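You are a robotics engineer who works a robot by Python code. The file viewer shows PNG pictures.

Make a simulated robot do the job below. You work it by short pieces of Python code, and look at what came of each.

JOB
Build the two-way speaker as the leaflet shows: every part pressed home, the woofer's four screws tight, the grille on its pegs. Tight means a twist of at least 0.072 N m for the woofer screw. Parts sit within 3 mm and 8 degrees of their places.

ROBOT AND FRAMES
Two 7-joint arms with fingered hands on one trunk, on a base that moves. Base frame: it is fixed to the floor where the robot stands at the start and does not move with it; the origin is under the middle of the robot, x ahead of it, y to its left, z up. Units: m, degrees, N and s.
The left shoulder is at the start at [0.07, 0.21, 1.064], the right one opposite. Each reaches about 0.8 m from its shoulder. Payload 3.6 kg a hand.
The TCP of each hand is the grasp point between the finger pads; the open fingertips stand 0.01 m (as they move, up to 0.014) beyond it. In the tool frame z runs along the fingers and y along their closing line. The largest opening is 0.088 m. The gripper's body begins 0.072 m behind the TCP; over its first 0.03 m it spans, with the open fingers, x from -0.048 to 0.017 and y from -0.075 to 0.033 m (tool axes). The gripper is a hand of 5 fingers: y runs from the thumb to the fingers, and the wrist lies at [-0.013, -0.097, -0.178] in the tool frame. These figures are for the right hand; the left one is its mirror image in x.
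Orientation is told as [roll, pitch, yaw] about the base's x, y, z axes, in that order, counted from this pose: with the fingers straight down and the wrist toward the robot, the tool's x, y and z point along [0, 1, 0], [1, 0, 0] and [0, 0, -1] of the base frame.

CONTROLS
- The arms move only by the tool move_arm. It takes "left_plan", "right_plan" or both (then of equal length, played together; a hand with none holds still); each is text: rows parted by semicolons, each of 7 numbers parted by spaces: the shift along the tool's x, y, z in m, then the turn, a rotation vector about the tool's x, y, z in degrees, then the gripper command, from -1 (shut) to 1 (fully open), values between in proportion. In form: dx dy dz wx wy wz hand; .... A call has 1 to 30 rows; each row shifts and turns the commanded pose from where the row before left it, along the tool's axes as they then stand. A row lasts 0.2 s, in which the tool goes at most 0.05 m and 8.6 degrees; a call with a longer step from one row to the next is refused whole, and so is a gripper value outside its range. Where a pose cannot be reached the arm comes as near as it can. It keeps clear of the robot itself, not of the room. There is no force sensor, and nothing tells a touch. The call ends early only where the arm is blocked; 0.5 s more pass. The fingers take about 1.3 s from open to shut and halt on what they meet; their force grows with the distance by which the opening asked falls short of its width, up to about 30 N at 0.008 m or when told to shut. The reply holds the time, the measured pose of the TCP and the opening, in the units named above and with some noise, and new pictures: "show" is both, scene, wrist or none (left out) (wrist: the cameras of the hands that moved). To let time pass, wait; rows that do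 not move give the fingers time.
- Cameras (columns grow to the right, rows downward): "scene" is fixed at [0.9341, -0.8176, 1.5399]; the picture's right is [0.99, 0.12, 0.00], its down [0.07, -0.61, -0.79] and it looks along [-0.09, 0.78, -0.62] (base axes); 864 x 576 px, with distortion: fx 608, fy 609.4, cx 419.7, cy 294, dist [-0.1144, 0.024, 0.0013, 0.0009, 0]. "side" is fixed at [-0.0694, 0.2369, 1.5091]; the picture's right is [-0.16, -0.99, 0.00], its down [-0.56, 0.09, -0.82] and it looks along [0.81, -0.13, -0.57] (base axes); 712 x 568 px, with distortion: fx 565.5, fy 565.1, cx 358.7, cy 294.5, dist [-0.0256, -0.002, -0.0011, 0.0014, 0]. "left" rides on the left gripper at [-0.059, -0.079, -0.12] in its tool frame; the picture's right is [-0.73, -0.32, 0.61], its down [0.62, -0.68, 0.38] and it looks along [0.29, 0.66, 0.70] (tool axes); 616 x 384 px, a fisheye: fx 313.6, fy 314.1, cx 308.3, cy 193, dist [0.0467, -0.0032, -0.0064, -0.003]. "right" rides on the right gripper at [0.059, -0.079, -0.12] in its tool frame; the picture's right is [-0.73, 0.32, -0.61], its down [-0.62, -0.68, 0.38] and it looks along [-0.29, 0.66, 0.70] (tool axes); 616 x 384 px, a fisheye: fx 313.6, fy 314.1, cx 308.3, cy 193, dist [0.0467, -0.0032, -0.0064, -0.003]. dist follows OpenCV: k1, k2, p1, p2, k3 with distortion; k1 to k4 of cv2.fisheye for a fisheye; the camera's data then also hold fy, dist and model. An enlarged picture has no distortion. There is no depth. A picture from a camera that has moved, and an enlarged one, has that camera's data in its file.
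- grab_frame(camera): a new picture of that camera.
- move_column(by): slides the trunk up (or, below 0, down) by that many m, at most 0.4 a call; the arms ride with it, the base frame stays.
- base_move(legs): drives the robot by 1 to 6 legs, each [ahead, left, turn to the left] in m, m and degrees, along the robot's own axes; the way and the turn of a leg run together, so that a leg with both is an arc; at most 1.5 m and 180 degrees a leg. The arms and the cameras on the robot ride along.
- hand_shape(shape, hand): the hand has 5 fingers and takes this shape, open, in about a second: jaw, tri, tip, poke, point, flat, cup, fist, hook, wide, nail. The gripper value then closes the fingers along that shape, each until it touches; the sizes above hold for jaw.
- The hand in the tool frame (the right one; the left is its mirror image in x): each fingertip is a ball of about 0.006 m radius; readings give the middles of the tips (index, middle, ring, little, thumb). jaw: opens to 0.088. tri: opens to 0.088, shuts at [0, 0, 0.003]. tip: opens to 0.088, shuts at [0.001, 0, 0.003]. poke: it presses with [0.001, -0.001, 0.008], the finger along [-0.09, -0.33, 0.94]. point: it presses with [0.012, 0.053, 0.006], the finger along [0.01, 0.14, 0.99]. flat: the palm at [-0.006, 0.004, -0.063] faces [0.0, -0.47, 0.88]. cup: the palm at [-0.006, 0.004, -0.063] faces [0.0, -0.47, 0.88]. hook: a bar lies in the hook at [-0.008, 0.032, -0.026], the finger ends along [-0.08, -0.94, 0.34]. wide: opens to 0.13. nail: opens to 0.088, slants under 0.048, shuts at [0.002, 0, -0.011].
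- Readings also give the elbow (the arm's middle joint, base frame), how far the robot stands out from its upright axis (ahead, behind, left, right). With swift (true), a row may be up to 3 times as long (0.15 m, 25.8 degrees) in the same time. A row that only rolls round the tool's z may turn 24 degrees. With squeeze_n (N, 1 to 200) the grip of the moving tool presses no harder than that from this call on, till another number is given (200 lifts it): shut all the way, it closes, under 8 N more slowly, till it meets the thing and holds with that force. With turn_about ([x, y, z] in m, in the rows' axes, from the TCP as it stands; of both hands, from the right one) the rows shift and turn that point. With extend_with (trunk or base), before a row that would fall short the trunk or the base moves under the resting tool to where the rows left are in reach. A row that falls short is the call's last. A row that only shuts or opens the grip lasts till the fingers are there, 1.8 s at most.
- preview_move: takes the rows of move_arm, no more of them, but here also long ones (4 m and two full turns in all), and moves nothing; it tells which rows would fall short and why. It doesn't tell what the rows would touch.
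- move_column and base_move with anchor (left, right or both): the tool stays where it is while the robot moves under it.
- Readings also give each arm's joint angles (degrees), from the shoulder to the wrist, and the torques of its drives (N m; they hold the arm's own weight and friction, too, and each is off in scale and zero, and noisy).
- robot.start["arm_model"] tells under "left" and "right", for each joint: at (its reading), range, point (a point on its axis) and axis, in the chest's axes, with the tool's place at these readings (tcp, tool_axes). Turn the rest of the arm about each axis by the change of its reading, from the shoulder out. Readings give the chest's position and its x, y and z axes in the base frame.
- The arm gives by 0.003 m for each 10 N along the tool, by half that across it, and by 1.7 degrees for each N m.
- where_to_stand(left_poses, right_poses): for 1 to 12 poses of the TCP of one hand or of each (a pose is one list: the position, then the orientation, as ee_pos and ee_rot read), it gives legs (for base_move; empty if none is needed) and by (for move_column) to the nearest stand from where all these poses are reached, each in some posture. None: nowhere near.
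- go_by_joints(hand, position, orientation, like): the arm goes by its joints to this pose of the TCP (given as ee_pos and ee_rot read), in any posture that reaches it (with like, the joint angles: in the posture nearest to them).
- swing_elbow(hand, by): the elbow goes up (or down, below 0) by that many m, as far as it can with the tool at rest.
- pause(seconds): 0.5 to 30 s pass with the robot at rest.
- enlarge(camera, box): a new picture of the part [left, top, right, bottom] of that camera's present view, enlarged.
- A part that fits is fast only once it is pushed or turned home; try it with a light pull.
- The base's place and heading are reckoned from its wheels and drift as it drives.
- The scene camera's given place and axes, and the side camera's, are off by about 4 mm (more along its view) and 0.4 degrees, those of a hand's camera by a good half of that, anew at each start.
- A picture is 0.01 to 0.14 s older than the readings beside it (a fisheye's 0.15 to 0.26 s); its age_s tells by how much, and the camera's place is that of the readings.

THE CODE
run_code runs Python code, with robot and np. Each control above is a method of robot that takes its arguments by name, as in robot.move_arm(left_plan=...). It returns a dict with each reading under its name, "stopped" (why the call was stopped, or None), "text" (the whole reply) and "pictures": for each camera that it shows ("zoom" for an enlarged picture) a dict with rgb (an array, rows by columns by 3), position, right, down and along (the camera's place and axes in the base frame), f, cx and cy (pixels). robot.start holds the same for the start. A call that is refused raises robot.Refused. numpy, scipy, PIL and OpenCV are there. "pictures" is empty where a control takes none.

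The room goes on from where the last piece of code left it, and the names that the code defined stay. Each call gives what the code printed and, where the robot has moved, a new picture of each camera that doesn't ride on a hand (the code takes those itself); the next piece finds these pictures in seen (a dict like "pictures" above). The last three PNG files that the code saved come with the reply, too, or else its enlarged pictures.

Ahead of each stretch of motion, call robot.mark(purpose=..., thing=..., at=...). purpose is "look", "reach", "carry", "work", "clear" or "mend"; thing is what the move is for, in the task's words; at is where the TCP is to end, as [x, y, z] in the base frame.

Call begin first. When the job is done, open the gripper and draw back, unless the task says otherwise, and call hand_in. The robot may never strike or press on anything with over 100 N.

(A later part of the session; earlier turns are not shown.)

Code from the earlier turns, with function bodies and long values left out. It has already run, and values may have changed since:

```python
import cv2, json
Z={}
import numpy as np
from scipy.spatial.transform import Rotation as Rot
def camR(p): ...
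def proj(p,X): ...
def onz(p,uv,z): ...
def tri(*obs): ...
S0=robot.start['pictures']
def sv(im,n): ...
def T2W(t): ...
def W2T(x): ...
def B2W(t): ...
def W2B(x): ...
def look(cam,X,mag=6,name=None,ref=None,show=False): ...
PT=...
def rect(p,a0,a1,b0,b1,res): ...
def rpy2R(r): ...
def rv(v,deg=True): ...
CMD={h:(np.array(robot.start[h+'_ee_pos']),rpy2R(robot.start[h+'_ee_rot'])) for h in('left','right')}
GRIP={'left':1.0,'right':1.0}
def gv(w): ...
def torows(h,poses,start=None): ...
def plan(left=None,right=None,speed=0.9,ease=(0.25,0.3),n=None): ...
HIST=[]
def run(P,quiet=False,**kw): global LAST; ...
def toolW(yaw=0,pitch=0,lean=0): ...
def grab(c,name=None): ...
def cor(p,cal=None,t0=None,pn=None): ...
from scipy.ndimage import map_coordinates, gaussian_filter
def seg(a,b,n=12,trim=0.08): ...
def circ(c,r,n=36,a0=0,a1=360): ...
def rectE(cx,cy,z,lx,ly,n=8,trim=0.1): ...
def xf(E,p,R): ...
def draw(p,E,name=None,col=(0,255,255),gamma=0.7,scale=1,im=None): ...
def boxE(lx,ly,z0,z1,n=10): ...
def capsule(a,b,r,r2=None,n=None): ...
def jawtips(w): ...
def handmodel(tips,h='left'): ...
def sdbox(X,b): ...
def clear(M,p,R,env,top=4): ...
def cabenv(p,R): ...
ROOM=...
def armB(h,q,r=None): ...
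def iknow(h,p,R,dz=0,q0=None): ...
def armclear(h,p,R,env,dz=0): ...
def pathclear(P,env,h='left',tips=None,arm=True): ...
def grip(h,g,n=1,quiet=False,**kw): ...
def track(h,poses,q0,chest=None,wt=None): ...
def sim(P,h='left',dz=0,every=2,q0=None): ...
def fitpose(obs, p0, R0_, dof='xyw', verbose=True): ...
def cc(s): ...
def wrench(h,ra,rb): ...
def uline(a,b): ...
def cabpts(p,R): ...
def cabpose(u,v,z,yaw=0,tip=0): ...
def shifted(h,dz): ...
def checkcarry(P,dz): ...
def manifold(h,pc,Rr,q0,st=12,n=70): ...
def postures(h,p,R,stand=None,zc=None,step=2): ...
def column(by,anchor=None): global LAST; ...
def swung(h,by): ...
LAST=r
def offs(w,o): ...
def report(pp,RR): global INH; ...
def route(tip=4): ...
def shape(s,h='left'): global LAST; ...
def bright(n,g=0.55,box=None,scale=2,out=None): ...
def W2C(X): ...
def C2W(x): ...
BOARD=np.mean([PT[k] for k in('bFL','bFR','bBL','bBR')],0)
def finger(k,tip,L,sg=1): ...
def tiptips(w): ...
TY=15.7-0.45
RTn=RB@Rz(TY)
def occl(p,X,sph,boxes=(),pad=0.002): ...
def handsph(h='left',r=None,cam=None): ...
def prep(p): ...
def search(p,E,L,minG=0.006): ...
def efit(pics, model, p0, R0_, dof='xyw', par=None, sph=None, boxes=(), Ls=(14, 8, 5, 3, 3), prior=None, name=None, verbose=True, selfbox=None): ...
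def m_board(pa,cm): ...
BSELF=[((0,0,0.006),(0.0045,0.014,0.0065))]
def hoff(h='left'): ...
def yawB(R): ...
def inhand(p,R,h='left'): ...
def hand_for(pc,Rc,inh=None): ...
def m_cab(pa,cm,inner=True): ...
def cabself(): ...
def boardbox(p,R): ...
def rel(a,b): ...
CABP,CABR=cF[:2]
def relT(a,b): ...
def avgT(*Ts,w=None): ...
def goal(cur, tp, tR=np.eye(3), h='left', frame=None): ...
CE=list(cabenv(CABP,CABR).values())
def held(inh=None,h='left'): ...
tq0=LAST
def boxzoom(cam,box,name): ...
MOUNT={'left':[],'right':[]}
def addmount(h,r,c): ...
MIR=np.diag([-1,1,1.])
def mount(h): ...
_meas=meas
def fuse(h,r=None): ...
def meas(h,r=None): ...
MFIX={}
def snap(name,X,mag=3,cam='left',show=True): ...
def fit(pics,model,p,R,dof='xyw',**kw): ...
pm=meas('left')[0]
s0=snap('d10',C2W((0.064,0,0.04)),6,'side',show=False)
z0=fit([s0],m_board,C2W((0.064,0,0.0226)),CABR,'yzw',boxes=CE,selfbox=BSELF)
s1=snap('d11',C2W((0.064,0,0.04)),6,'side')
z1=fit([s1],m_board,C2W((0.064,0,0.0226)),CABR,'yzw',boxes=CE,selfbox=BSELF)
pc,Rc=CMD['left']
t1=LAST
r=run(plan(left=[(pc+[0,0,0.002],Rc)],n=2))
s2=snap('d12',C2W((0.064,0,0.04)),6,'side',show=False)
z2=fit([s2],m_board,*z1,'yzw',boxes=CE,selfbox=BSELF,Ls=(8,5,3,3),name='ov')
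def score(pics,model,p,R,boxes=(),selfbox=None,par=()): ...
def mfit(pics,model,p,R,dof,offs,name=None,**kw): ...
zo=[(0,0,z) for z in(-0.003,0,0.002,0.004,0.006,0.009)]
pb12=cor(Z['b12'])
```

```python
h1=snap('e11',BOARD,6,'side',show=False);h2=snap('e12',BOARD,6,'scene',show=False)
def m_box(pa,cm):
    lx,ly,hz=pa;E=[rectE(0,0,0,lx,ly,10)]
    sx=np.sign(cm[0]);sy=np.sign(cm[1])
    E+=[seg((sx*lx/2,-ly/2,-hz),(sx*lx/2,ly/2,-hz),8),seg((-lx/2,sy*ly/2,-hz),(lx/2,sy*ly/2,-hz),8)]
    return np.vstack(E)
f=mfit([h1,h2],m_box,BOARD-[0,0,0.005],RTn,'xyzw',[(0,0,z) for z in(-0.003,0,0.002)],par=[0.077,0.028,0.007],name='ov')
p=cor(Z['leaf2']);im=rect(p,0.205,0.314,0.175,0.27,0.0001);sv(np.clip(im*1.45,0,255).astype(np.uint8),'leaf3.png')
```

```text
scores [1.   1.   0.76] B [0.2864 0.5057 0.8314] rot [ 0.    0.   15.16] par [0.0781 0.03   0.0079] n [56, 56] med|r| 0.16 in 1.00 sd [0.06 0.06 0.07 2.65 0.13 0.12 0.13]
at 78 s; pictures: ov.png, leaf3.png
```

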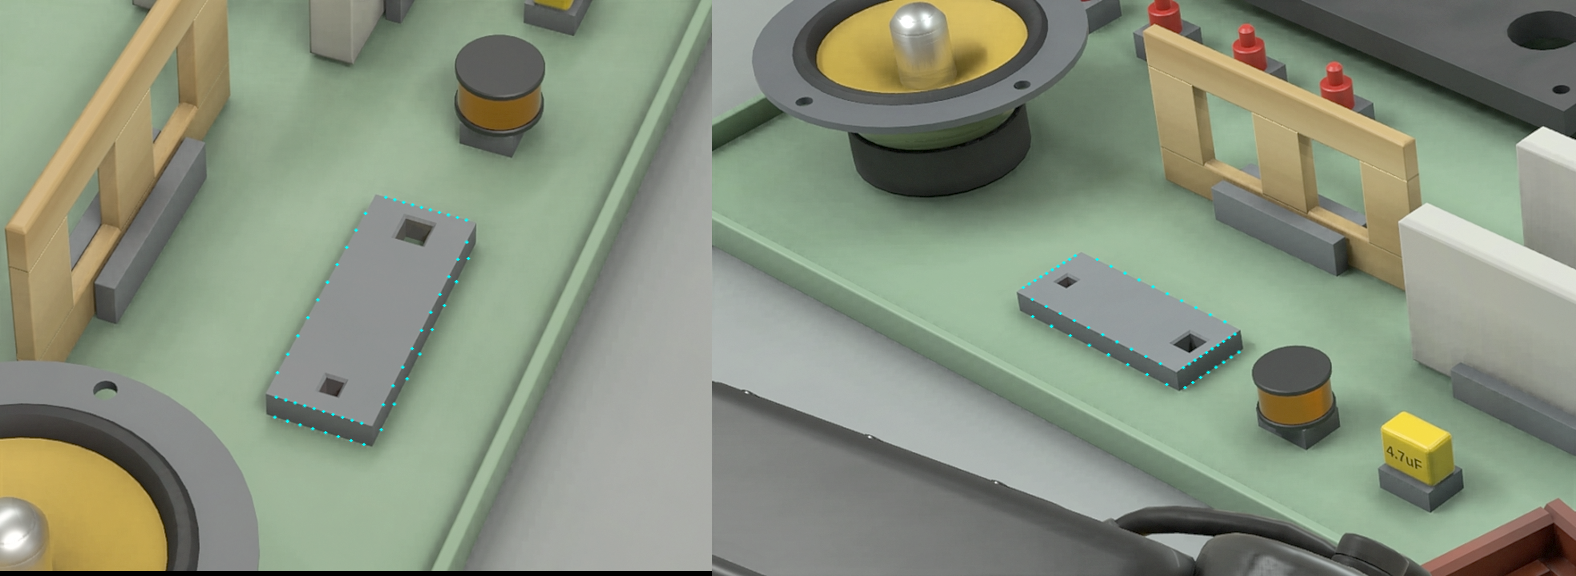

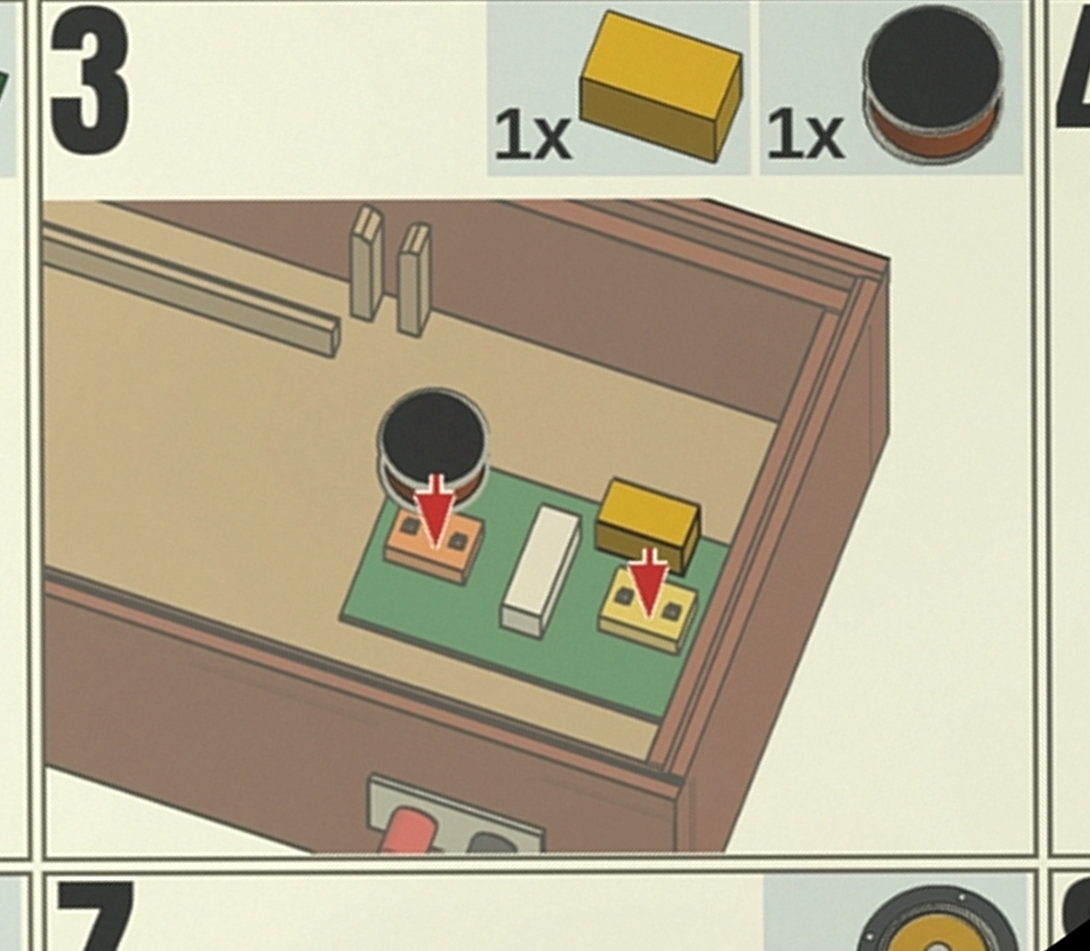

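```python
sA=snap('f11',C2W((0.05,0,0.03)),6,'scene',show=False);sH=snap('f12',C2W((0.064,0,0.03)),2.4,show=False)
f=mfit([s2,sA],m_board,C2W((0.064,0,0.0265)),CABR,'xyzuvw',[(0,0,0),(0.001,0,0),(0,0,0.001)],boxes=CE,selfbox=BSELF,name='ov',Ls=(5,3,3));print(rel(f,(CABP,CABR)))
fc=fit([s2,sA],m_cab,CABP,CABR,'xyzw',boxes=boardbox(*f),selfbox=cabself(),Ls=(5,3,3));print(rel(f,fc))
fh=mfit([sH],m_board,*held(),'xyzuvw',[(0,0,0),(0,0,0.002)],boxes=CE,selfbox=BSELF,Ls=(8,5,3,3));print(rel(fh,(CABP,CABR)),inhand(*fh)[0])
```

```text
scores [0.79 0.79 0.73] B [0.7505 0.4372 0.8468] rot [-0.43  0.46  1.71] par [] n [89, 38] med|r| 0.40 in 0.83 sd [0.09 0.09 0.07 4.64 4.42 3.18]
(array([0.0636, 0.0001, 0.0264]), array([-0.43,  0.46, -0.1 ]))
B [0.6866 0.4352 0.8202] rot [0.   0.   1.71] par [] n [83, 61] med|r| 0.37 in 0.87 sd [0.06 0.07 0.07 0.62]
(array([0.0639, 0.0001, 0.0266]), array([-0.43,  0.46, -0.  ]))
scores [0.88 0.88] B [0.7491 0.4379 0.8459] rot [-0.21  0.9   1.74] par [] n [68] med|r| 0.21 in 0.94 sd [0.17 0.19 0.41 6.38 8.21 4.76]
(array([0.0623, 0.0008, 0.0256]), array([-0.21,  0.9 , -0.07])) [ 0.0006 -0.0005  0.0129]
at 78 s; pictures: ov.png
```

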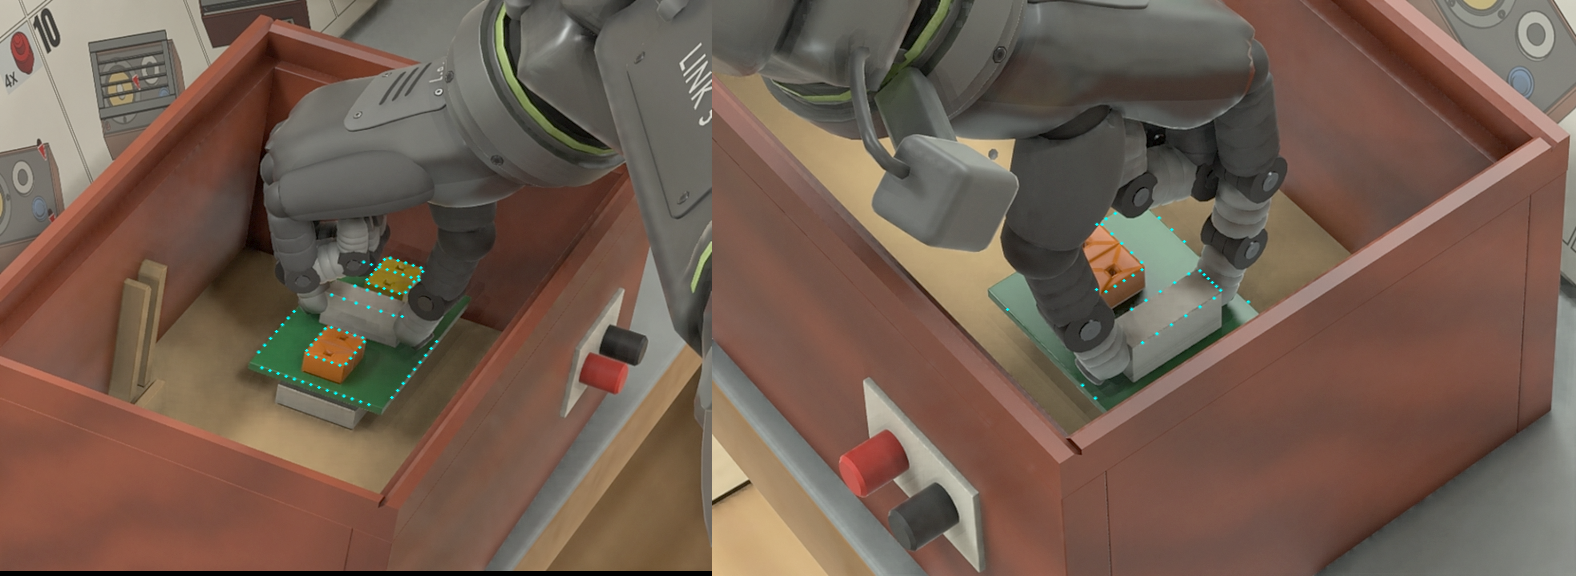

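```python
A=rect(cor(Z['leaf1']),0.105,0.214,0.175,0.27,0.0001);Bq=rect(cor(Z['leaf2']),0.205,0.314,0.175,0.27,0.0001)
def g(i): return cv2.cvtColor(i,cv2.COLOR_RGB2GRAY).astype(np.float32)
msk=np.zeros(A.shape[:2],np.uint8);msk[200:420,50:880]=1;msk[720:850,50:880]=1;msk[590:720,50:300]=1;msk[420:850,780:880]=1
sh,_=cv2.phaseCorrelate(g(A)[200:850,50:900],g(Bq)[200:850,50:900]);print(sh)
Wm=np.array([[1,0,sh[0]],[0,1,sh[1]]],np.float32)
cc_,Wm=cv2.findTransformECC(g(Bq),g(A),np.array([[1,0,-sh[0]],[0,1,-sh[1]]],np.float32),cv2.MOTION_AFFINE,(3,200,1e-6),msk,5);print(cc_,Wm)
A2=cv2.warpAffine(A,Wm,(A.shape[1],A.shape[0]),flags=cv2.INTER_CUBIC+cv2.WARP_INVERSE_MAP)
im=np.vstack([A2[420:760,280:780],Bq[420:760,280:780]]);sv(np.clip(cv2.resize(im,None,fx=2,fy=2,interpolation=cv2.INTER_CUBIC)*1.45,0,255).astype(np.uint8),'cmp.png')
def dips(I,x):
    c=np.mean([map_coordinates(g(I),[np.arange(300,780,0.5)+0.3226*d,np.full(960,x+d)],order=1) for d in range(-12,13)],0)
    return [300+i*0.5 for i in range(8,950) if c[i]==c[i-8:i+9].min() and min(c[i-8],c[i+8])-c[i]>6]
for x in(480,560): print(x,dips(A2,x),dips(Bq,x))
```

```text
(-0.7118009329273605, 0.03699720044414789)
0.8382469106750127 [[ 0.9322  0.0033 23.3684]
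 [ 0.0013  0.9322 19.2166]]
480 [324.5, 399.0, 451.5, 590.0, 624.5, 638.0, 709.0, 718.0, 736.5] [324.0, 464.5, 520.0, 709.0, 736.5]
560 [350.5, 425.0, 440.5, 537.5, 616.0, 650.5, 664.0, 735.0, 744.0, 762.5] [350.0, 491.0, 509.0, 735.0, 762.5]
at 78 s; pictures: cmp.png
```

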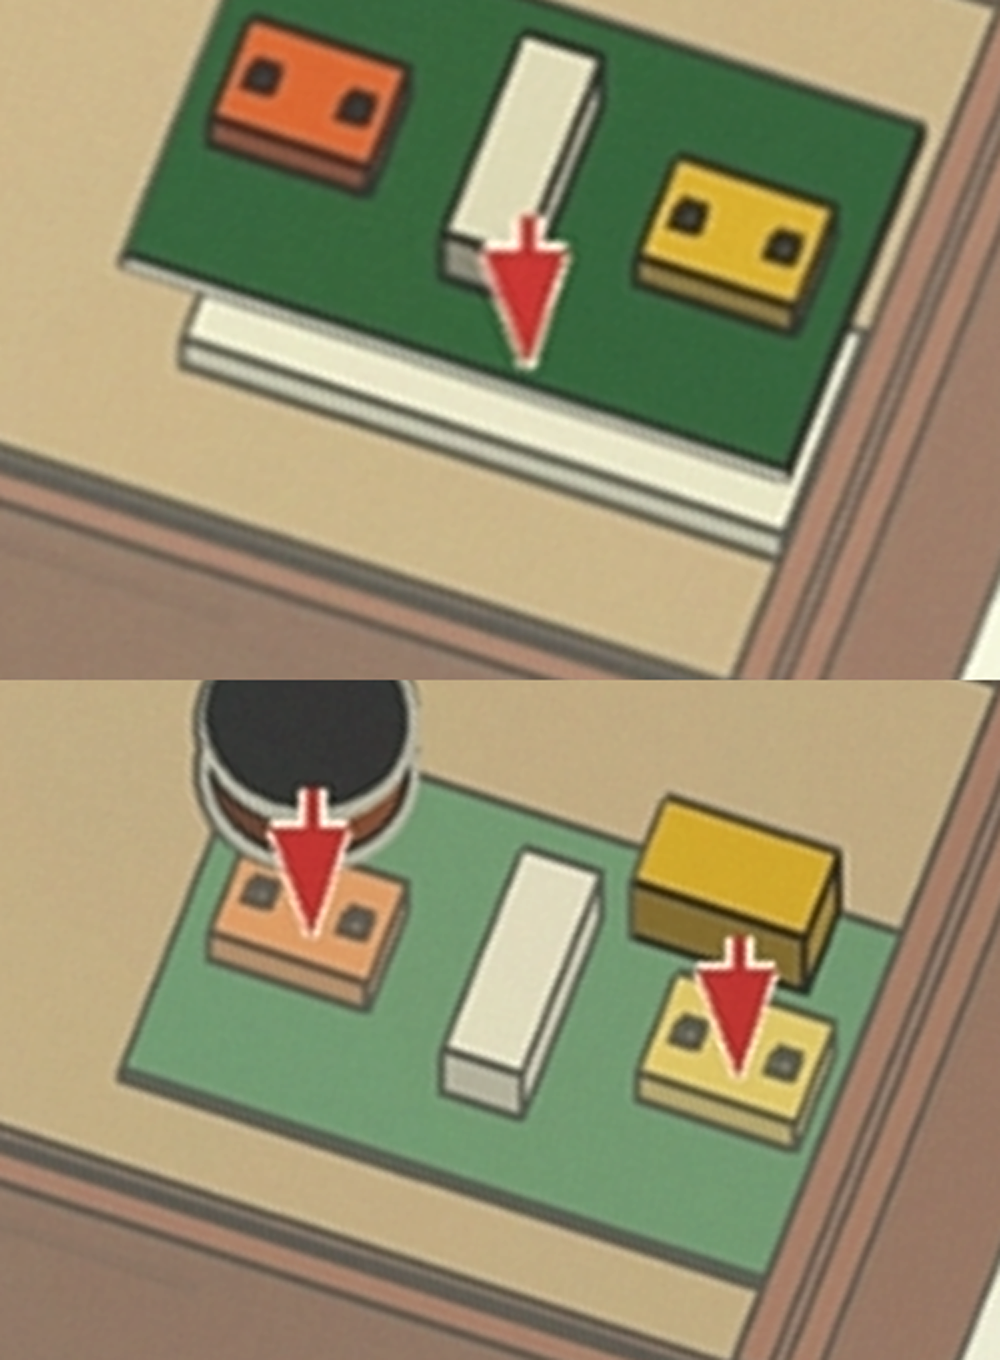

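```python
pc,Rc=CMD['left'];t1=LAST
tgt=np.array([pc[0],pc[1],0.8578-0.0135])
r=run(plan(left=[(tgt,Rc)],n=6,ease=(0.2,0.4)),squeeze_n=30);print(wrench('left',t1,r),r['left_fingertips'])
s3=snap('g11',C2W((0.064,0,0.04)),6,'side',show=False);sA=snap('g12',C2W((0.05,0,0.03)),6,'scene',show=False)
f=mfit([s3,sA],m_board,C2W((0.064,0,0.0226)),CABR,'xyzuvw',zo,boxes=CE,selfbox=BSELF,name='ov',Ls=(5,3,3));print(rel(f,(CABP,CABR)))
```

```text
left B [0.7487 0.4377 0.8524] err mm [1.3 2.2 8.1] rot err [ 0.37 -0.22 -0.18] w 0.0186 q [-8.7, 13.1, -38.2, 100.4, -28.4, -65.3, 75.7] elbow [0.46 0.21 1.08]
t 79.4 chest z 1.3799 stopped None
(array([  5.4288,   7.0113, -30.1086]), array([-0.2956,  0.397 ,  0.1001])) [[-0.0019, 0.0147, 0.0028], [0.0072, -0.0015, -0.0504], [0.021, -0.0044, -0.0551], [0.0312, -0.0053, -0.0587], [-0.0005, -0.0176, 0.002]]
scores [0.77 0.63 0.56 0.42 0.36 0.35] B [0.7504 0.437  0.8427] rot [-0.05  0.43  1.87] par [] n [89, 36] med|r| 0.42 in 0.88 sd [0.1  0.11 0.09 5.1  4.8  3.92]
(array([ 0.0636, -0.0002,  0.0224]), array([-0.05,  0.43,  0.05]))
at 79 s; pictures: scene, side, ov.png
```

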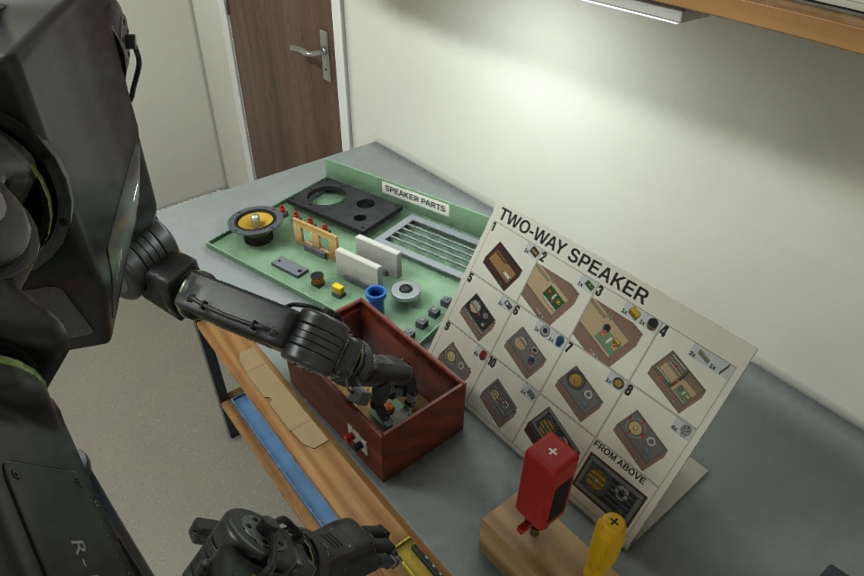

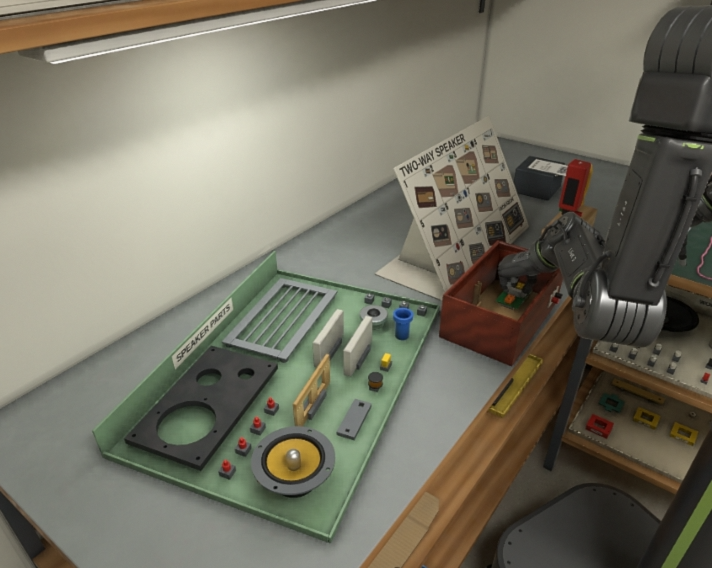

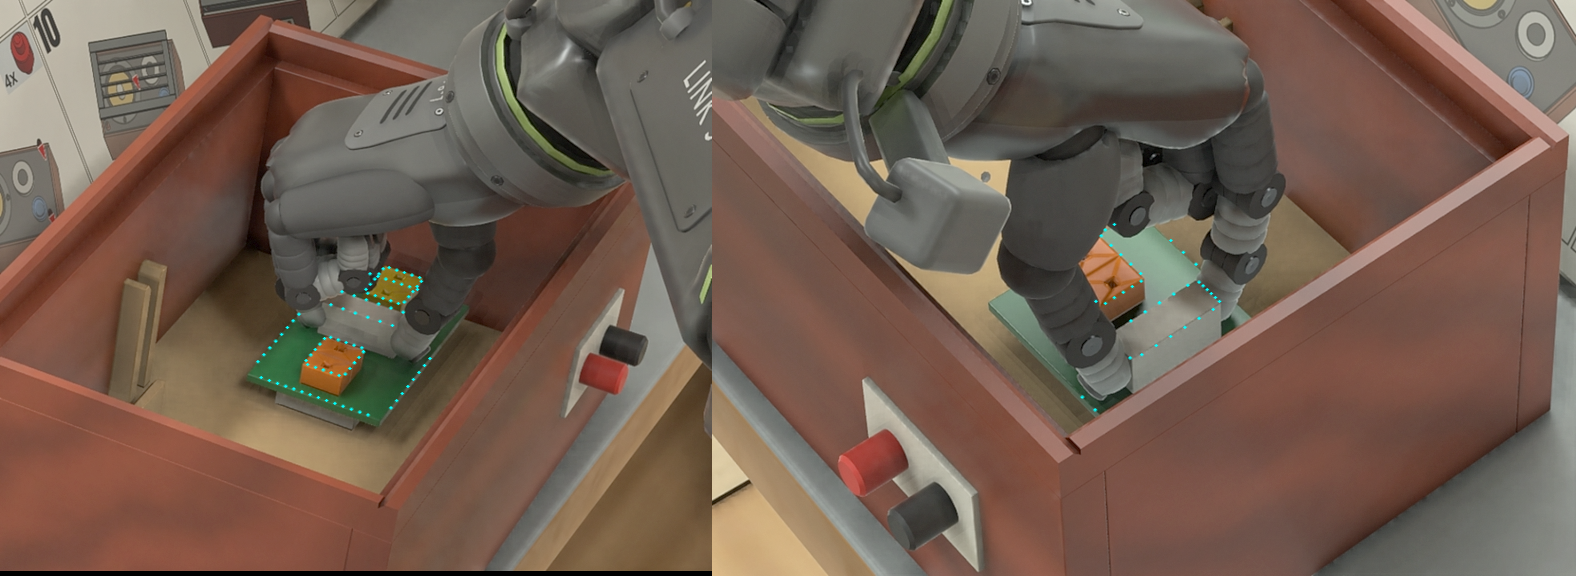

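```python
def boardz(n):
    s3=snap(n+'a',C2W((0.064,0,0.04)),6,'side',show=False);sA=snap(n+'b',C2W((0.05,0,0.03)),6,'scene',show=False)
    f2=fit([s3,sA],m_board,*f,'xyzuvw',boxes=CE,selfbox=BSELF,Ls=(4,3,3),verbose=False);print(rel(f2,(CABP,CABR)),score([s3,sA],m_board,*f2,CE,BSELF))
pc,Rc=CMD['left']
r=run(plan(left=[(pc-[0,0,0.0025],Rc)],n=2));boardz('g13')
r=run(plan(left=[(np.array([pc[0],pc[1],0.8524+0.0045]),Rc)],n=3));boardz('g14');print(wrench('left',t1,r))
```

```text
left B [0.7487 0.4377 0.8524] err mm [ 1.3  2.2 10.6] rot err [ 0.37 -0.24 -0.19] w 0.0187 q [-8.7, 13.1, -38.2, 100.4, -28.4, -65.2, 75.7] elbow [0.46 0.21 1.08]
t 80.1 chest z 1.3799 stopped None
(array([ 0.0634, -0.0002,  0.0225]), array([-0.22,  0.49,  0.01])) 0.7578125
left B [0.747  0.4366 0.8531] err mm [-0.4  1.1 -3.8] rot err [-0.07  0.26 -0.  ] w 0.0184 q [-9.1, 13.0, -38.1, 101.4, -28.5, -66.3, 75.1] elbow [0.46 0.2  1.08]
t 81.1 chest z 1.3803 stopped None
(array([ 0.0634, -0.0002,  0.0224]), array([-0.59,  0.33, -0.32])) 0.6893939393939394
(array([ 3.1321,  2.7817, -1.4998]), array([0.0152, 0.3847, 0.1396]))
at 81 s; pictures: scene, side, 302_zoom.png, 305_zoom.png, 307_zoom.png
```

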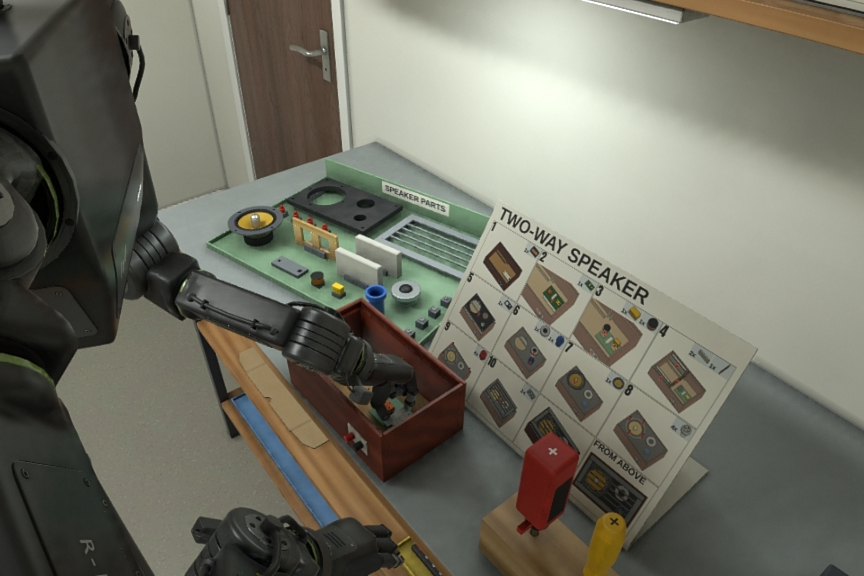

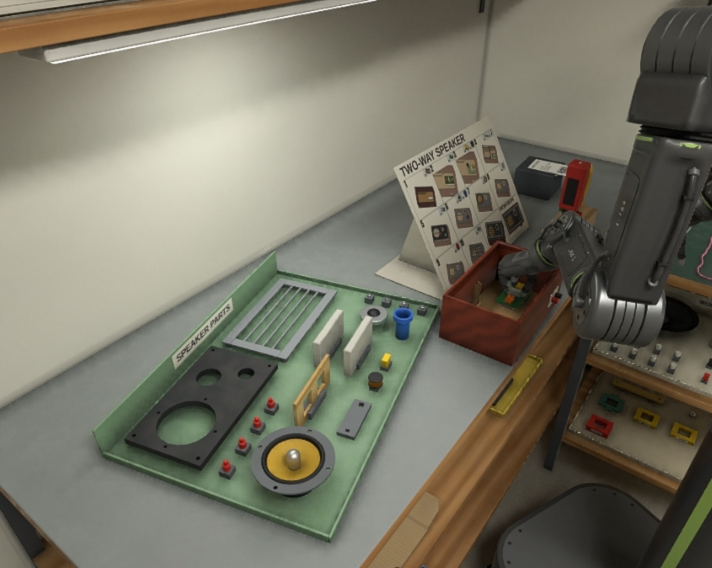

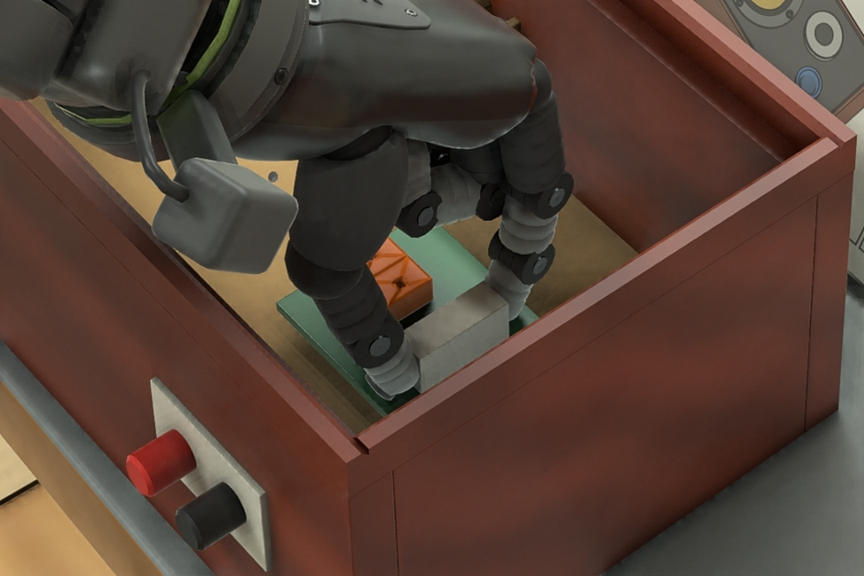

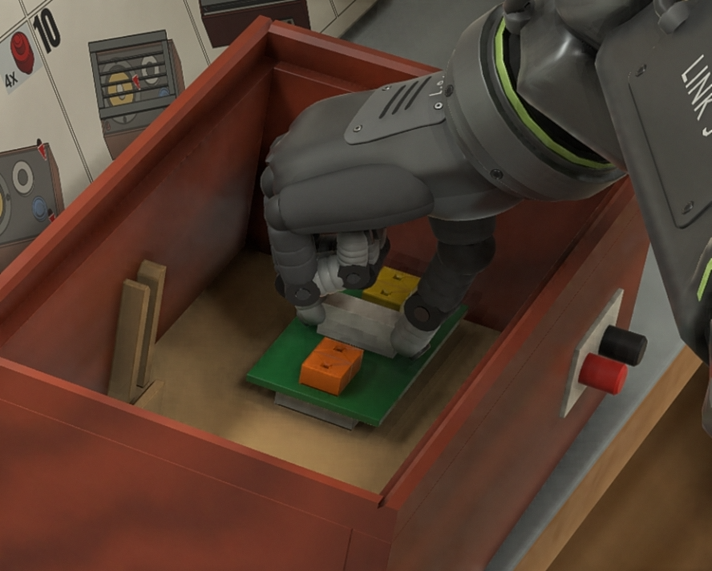

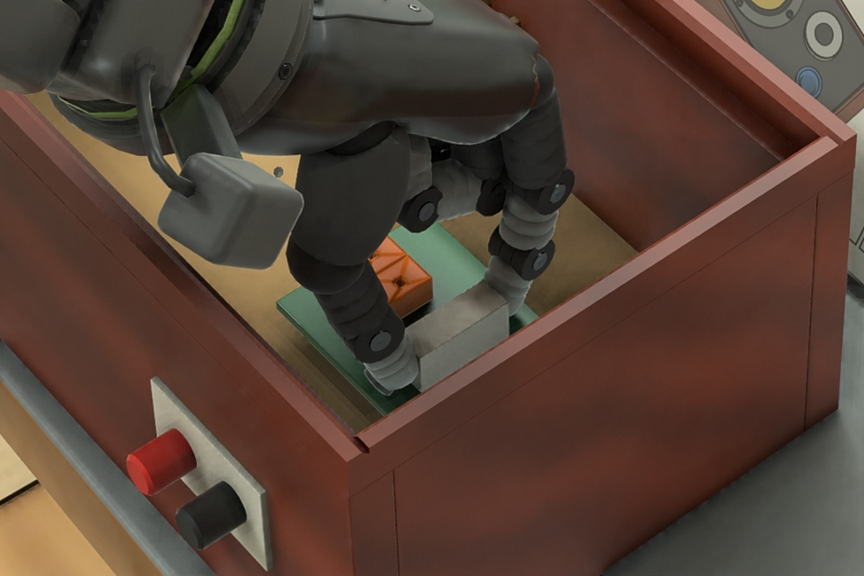

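```python
BOARDC=(np.array([0.0637,0,0.0224]),np.eye(3))
def cylE(cm,r,z0,z1,n=6,c=(0,0)):
    v=np.array([cm[0]-c[0],cm[1]-c[1]]);d=np.linalg.norm(v);a=np.arctan2(v[1],v[0]);b=np.arccos(min(r/d,1))
    return np.vstack([seg((c[0]+r*np.cos(a+s*b),c[1]+r*np.sin(a+s*b),z0),(c[0]+r*np.cos(a+s*b),c[1]+r*np.sin(a+s*b),z1),n,0.15) for s in(-1,1)])
def near(cm,r,z,n=18,w=80,c=(0,0)):
    a=np.degrees(np.arctan2(cm[1]-c[1],cm[0]-c[0]));return circ((c[0],c[1],z),r,n,a-w,a+w)
def silbox(cm,lx,ly,z0,z1,n=6,trim=0.2,top=True):
    # visible edges of a box
    E=[];hs=np.array([lx/2,ly/2,(z1-z0)/2]);c=np.array([0,0,(z0+z1)/2]);vis={(k,s):(cm[k]-c[k])*s>hs[k] for k in range(3) for s in(-1,1)}
    for k in range(3):
        i,j=[a for a in range(3) if a!=k]
        for si in(-1,1):
            for sj in(-1,1):
                nv=int(vis[i,si])+int(vis[j,sj])
                if nv==1 or(nv==2 and top):
                    a=c.copy();a[i]+=si*hs[i];a[j]+=sj*hs[j];b=a.copy();a[k]-=hs[k];b[k]+=hs[k];E.append(seg(a,b,n,trim))
    return np.vstack(E)
def m_cap(pa,cm):
    lx,ly,h=pa if len(pa) else CAPP;return silbox(cm,lx,ly,-h,0,top=False)
def m_coil(pa,cm):
    r,h,r2=pa if len(pa) else COILP;a=np.degrees(np.arctan2(cm[1],cm[0]))
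    return np.vstack([circ((0,0,0),r,18,a+95,a+265),near(cm,r,-0.0012,14),near(cm,r,-h,14),cylE(cm,r2,-h+0.004,-0.005,4)])
pc_=[snap('h11',T2W((0.525,0.40,0.84)),6,'side',show=False),snap('h12',T2W((0.525,0.40,0.84)),6,'scene',show=False)]
capc=tri((cor(Z['s_port_scene']),(97,225)),(cor(Z['s_port_side']),(342,525)))[0];print(W2T(capc))
fcap=mfit(pc_,m_cap,capc,RTn,'xyzw',[(0,0,0),(0,0,-0.001)],par=[0.02,0.011,0.016],name='ov1',Ls=(8,5,3,3));CAPP=fcap[2]
fcoil=mfit(pc_,m_coil,PT['coil'],RTn,'xyz',[(0,0,0),(0,0,-0.001)],par=[0.0123,0.017,0.011],name='ov2',Ls=(6,4,3,3));COILP=fcoil[2]
```

```text
[0.5533 0.4028 0.8477]
scores [0.99 0.99] B [0.423  0.5374 0.8471] rot [ 0.   0.  14.6] par [0.0204 0.0107 0.0149] n [36, 36] med|r| 0.31 in 1.00 sd [ 0.08  0.08  0.16 10.32  0.28  0.19  0.28]
scores [0.97 0.81] B [0.3698 0.5231 0.8469] rot [ 0.    0.   15.25] par [0.013  0.0153 0.0119] n [54, 54] med|r| 0.18 in 0.98 sd [0.06 0.07 0.08 0.05 0.15 0.1 ]
at 81 s; pictures: ov1.png, ov2.png
```

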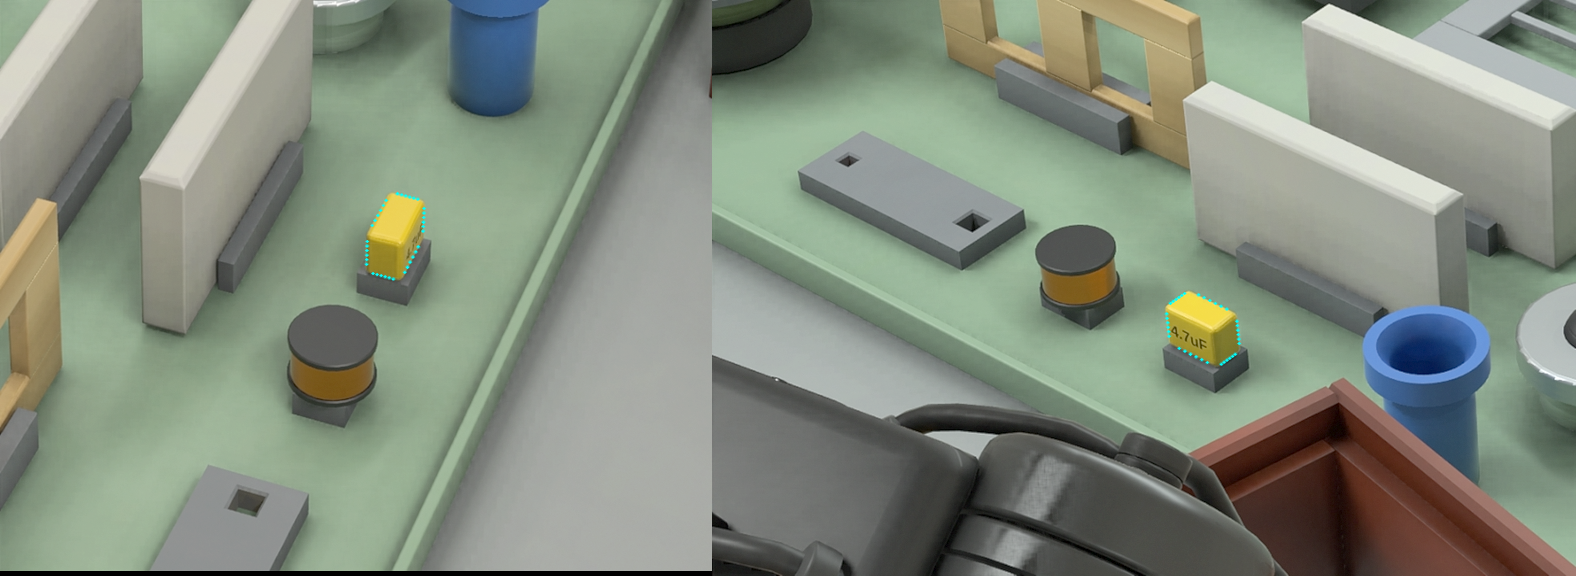

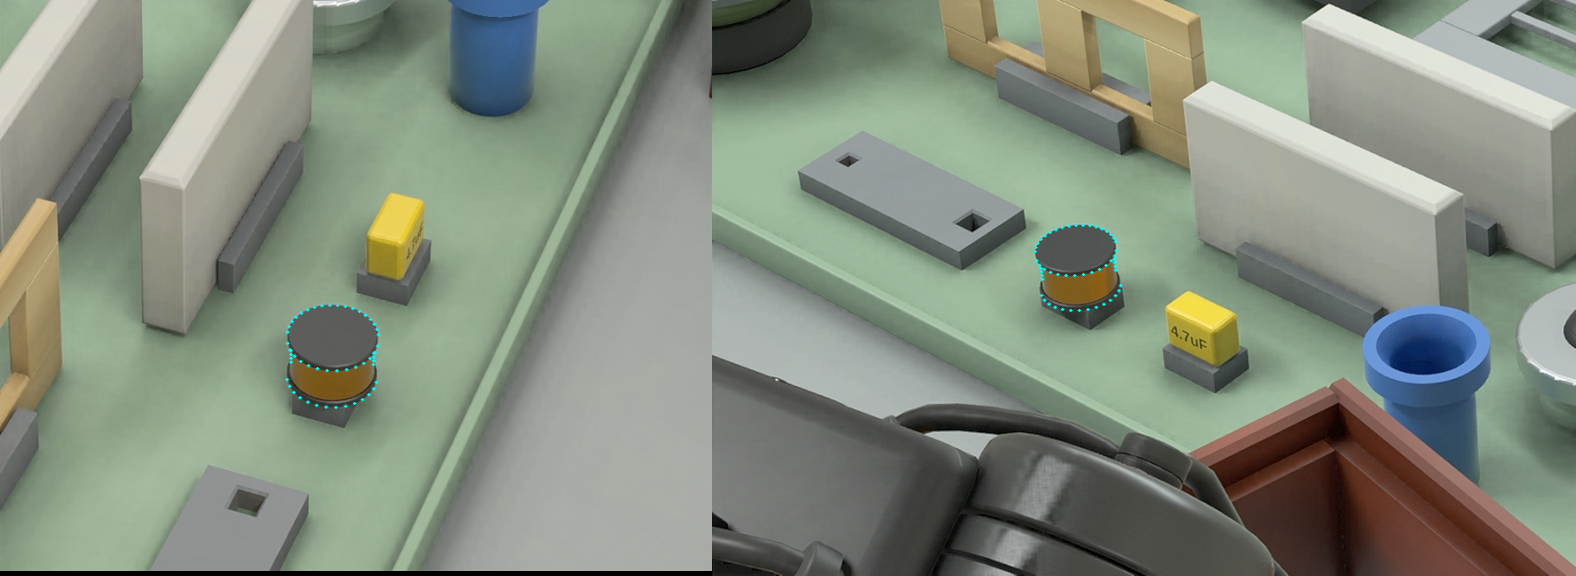

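```python
CAP0=(fcap[0],RTn);COIL0=(fcoil[0],RTn)
def m_pad(pa,cm):
    lx,ly,h=pa if len(pa) else PADP;return silbox(cm,lx,ly,-h,0,n=10,trim=0.12,top=False)
pp_=[cor(Z['t_pads_side']),cor(Z['t_pads_scene'])]
sd_=cor(Z['t_pads_side']);sn=cor(Z['s_port_scene'])
p1c=[tri((sd_,(445,336)),(sn,(91,6)))[0],tri((sd_,(573,133)),(sn,(346,116)))[0]];print(W2T(p1c))
p2c=[onz(sd_,(260,287),p1c[0][2]),onz(sd_,(402,92),p1c[0][2])];print(W2T(p2c))
f1=mfit(pp_,m_pad,np.mean(p1c,0),RTn,'xyzw',[(0,0,0),(0,0,-0.001)],par=[0.102,0.013,0.055],name='ov1',Ls=(8,5,3,3));PADP=f1[2];PAD1=f1[:2]
PAD2=mfit(pp_,m_pad,np.mean(p2c,0),RTn,'xyzw',[(0,0,0),(0,0,-0.001)],name='ov2',Ls=(8,5,3,3))
def m_brace(pa,cm):
    lx,ly,h=pa if len(pa) else BRP;return silbox(cm,lx,ly,-h,0,n=12,trim=0.1,top=False)
pb_=[snap('h13',T2W((0.41,0.485,0.85)),6,'side',show=False),snap('h14',T2W((0.41,0.485,0.85)),6,'scene',show=False)]
bc_=[tri((cor(Z['s_board_side']),(41,199)),(cor(Z['s_board_scene']),(468,46)))[0],tri((cor(Z['t_pads_side']),(328,357)),(cor(Z['s_board_scene']),(729,160)))[0]];print(W2T(bc_))
f3=mfit(pb_,m_brace,np.mean(bc_,0),RTn,'xyzw',[(0,0,0),(0,0,-0.001)],par=[0.123,0.006,0.058],name='ov3',Ls=(8,5,3,3));BRP=f3[2];BRACE0=f3[:2]
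print(W2T(CAP0[0]),W2T(COIL0[0]),W2T(PAD1[0]),W2T(PAD2[0]),W2T(BRACE0[0]))
```

```text
[[0.505  0.4575 0.8819]
 [0.6105 0.4575 0.8816]]
[[0.5067 0.5165 0.8819]
 [0.6105 0.5144 0.8819]]
scores [0.73 0.72] B [0.4135 0.5917 0.8819] rot [ 0.    0.   15.25] par [0.1072 0.0134 0.0558] n [56, 43] med|r| 0.31 in 0.91 sd [0.1  0.07 0.12 1.81 0.27 0.2  0.26]
scores [0.87 0.87] B [0.3983 0.6476 0.882 ] rot [ 0.    0.   15.24] par [] n [56, 55] med|r| 0.23 in 0.97 sd [0.07 0.06 0.08 1.41]
[[0.3563 0.4847 0.8866]
 [0.4809 0.484  0.8861]]
scores [0.69 0.67] B [0.2714 0.5793 0.8866] rot [ 0.    0.   15.12] par [0.1252 0.0059 0.0566] n [55, 55] med|r| 0.22 in 0.92 sd [0.09 0.06 0.1  1.15 0.23 0.16 0.24]
[0.5527 0.4029 0.8471] [0.4975 0.4035 0.8469] [0.5582 0.4577 0.8819] [0.5587 0.5156 0.882 ] [0.418  0.4842 0.8866]
at 81 s; pictures: ov1.png, ov2.png, ov3.png
```

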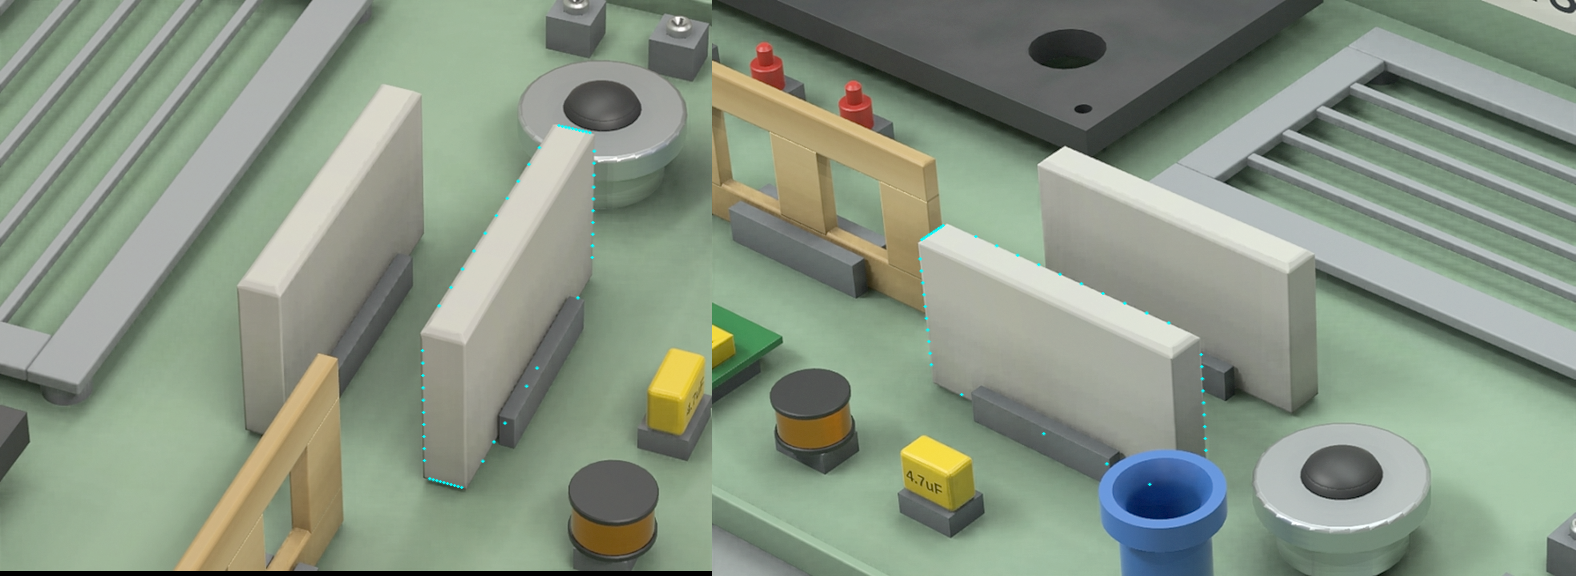

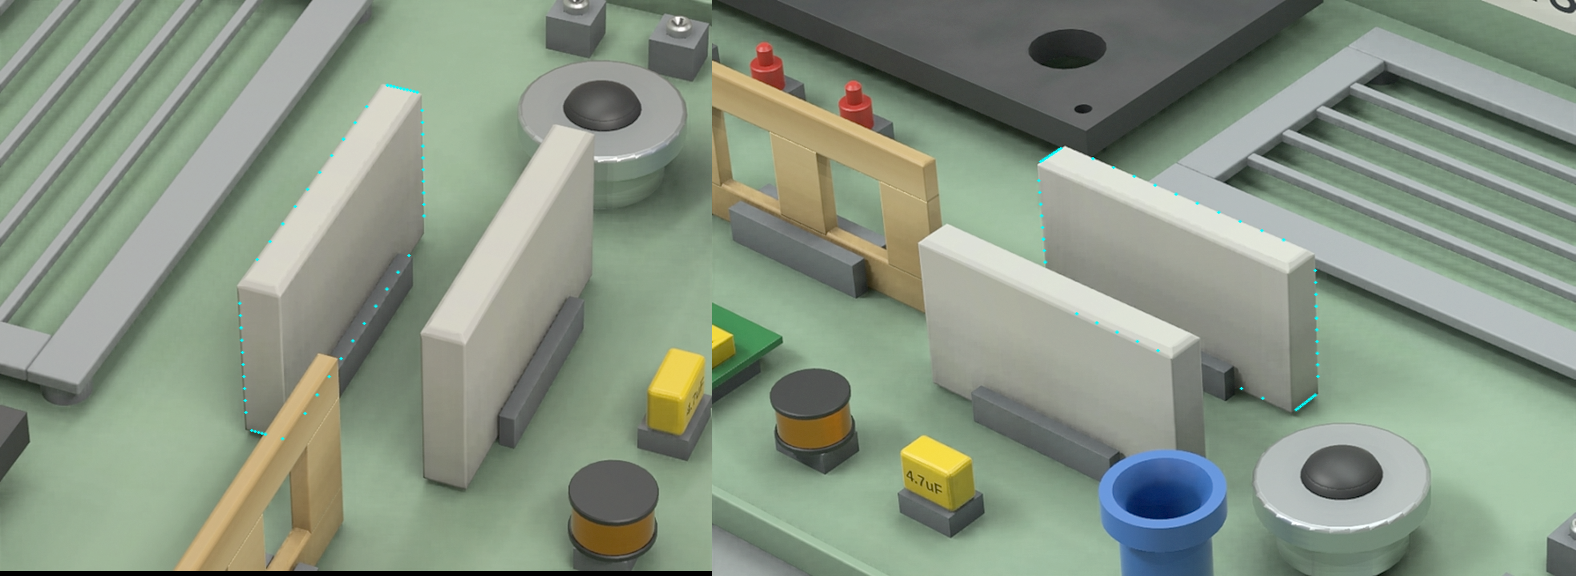

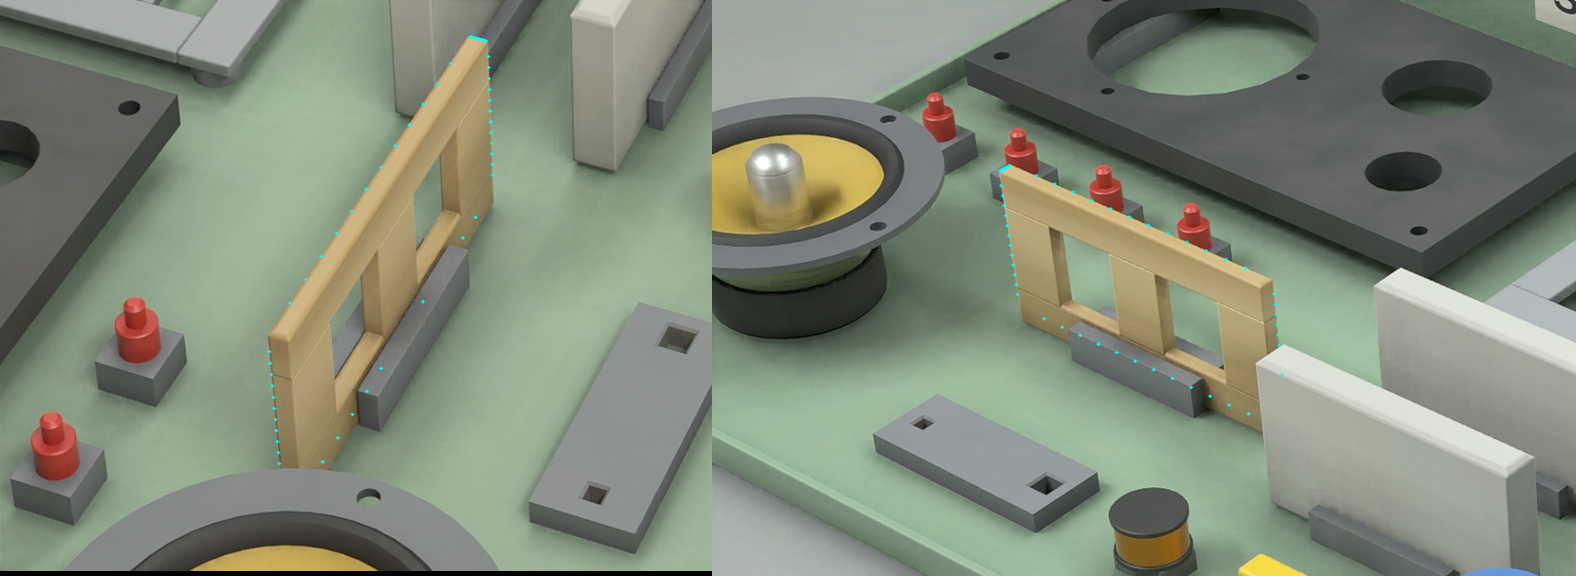

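```python
def pbox(P0,par,h=None): 
    p,R=P0;lx,ly,hh=par;hh=h or hh;return (p-[0,0,hh/2],R,np.array([lx/2,ly/2,hh/2]))
TRAY={'pad1':pbox(PAD1,(0.108,0.014,0.059)),'pad2':pbox(PAD2,(0.108,0.014,0.059)),'brace':pbox(BRACE0,(0.126,0.006,0.0635)),
'port':pbox((PT['port'],RTn),(0.038,0.038,0.056)),'tw':pbox((PT['tw']+[0,0,0.005],RTn),(0.056,0.056,0.032)),'coil':pbox(COIL0,(0.026,0.026,0.024)),'cap':pbox(CAP0,(0.021,0.011,0.024)),
'woofer':pbox((np.mean([PT['wh%d'%i] for i in(1,2,3,4)],0)+[0,0,0.003],RTn),(0.12,0.12,0.05)),'trayfloor':(T2W((0.48,0.555,0.82)),RTn,np.array([0.28,0.19,0.0035]))}
ROOM.pop('parts',None)
def ENV(*skip): return {k:v for k,v in {**TRAY,**cabenv(CABP,CABR),**ROOM}.items() if k not in skip}
def pathclear(P,env,h='left',tips=None):
    worst=None;p0,R0_=CMD[h]
    for i,(p,R,g) in enumerate(P[h]):
        tp=tips((g+1)*0.044) if callable(tips) else (jawtips((g+1)*0.044) if tips is None else tips)
        M=handmodel(tp,h)
        for t in(0.33,0.66,1):
            pp=p0+(p-p0)*t;RR=R0_@rv(Rot.from_matrix(R0_.T@R).as_rotvec()*t,False);c=clear(M,pp,RR,env,1)[0]
            if worst is None or c[0]<worst[0][0]: worst=(c,i)
        p0,R0_=p,R
    return worst
def release(w,h='left'):
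    p,R=CMD[h];GRIP[h]=gv(w);return [(p,R,gv(w))]
Rc_=toolW(TY,0,-12);gcap=CAP0[0]+[0,0,-0.007]-Rc_@[-0.0005,0,0.003]
print(clear(handmodel(tiptips(0.026)),gcap,Rc_,ENV('cap'),3))
pc,Rc=CMD['left'];rel_=release(0.04)
robot.mark(purpose='clear',thing='crossover board',at=list(pc+[0,0,0.085]))
P=plan(left=[(pc+B2W((-0.005,0,0.06)),Rc),(B2W((0.68,0.45,0.96)),Rc),(B2W((0.50,0.51,0.945)),Rc_,gv(0.028)),(gcap+[0,0,0.04],Rc_)],speed=0.9)
print(pathclear(P,ENV(),tips=tiptips))
def go(P,marks=None,pre=None,h='left',**kw):
    # runs a plan; marks: {row: (purpose,thing,at)} can only be set at the start
    pv=robot.preview_move(**{k+'_plan':'; '.join(torows(k,P[k][:30])[0]) for k in P})
    if 'every row is in reach' not in pv['text']: print('NOT RUN:',pv['text'][:500]);return None
    return run(P,**kw)
r=run({'left':rel_},quiet=True)
robot.mark(purpose='reach',thing='capacitor',at=list(gcap))
r=go(P);print(r['left_fingertips'])
c1=snap('i11',CAP0[0],4);f=mfit([c1],m_cap,*CAP0,'xyw',[(0,0,0),(0.0015,0,0),(0,0.0015,0),(-0.0015,0,0),(0,-0.0015,0)],name='ov');print(W2B(f[0]-CAP0[0]),W2B(hoff()))
```

```text
[(4.6, 'middle', 'pad1'), (7.0, 'ring', 'pad1'), (9.0, 'index', 'pad1')]
((13.0, 'thumb', 'front'), 0)
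left B [0.4216 0.5384 0.8818] err mm [-0.4  1.3 -1.1] rot err [0.04 0.09 0.09] w 0.0308 q [-32.6, 31.7, 11.8, 104.3, 14.0, -40.7, 51.5] elbow [0.32 0.17 1.15]
t 86.6 chest z 1.3812 stopped None
[[-0.0008, 0.0197, 0.0032], [0.0068, -0.0039, -0.0399], [0.0215, -0.0063, -0.046], [0.0303, -0.0068, -0.0502], [-0.0006, -0.0212, 0.0025]]
scores [0.8  0.8  0.71 0.71 0.68] B [0.423  0.5375 0.8471] rot [ 0.    0.   15.92] par [] n [20] med|r| 0.61 in 0.85 sd [ 0.12  0.13 19.2 ]
[-0.0001  0.0001  0.    ] [-0.0004  0.0013 -0.0011]
at 87 s; pictures: scene, side, i11.png, ov.png
```

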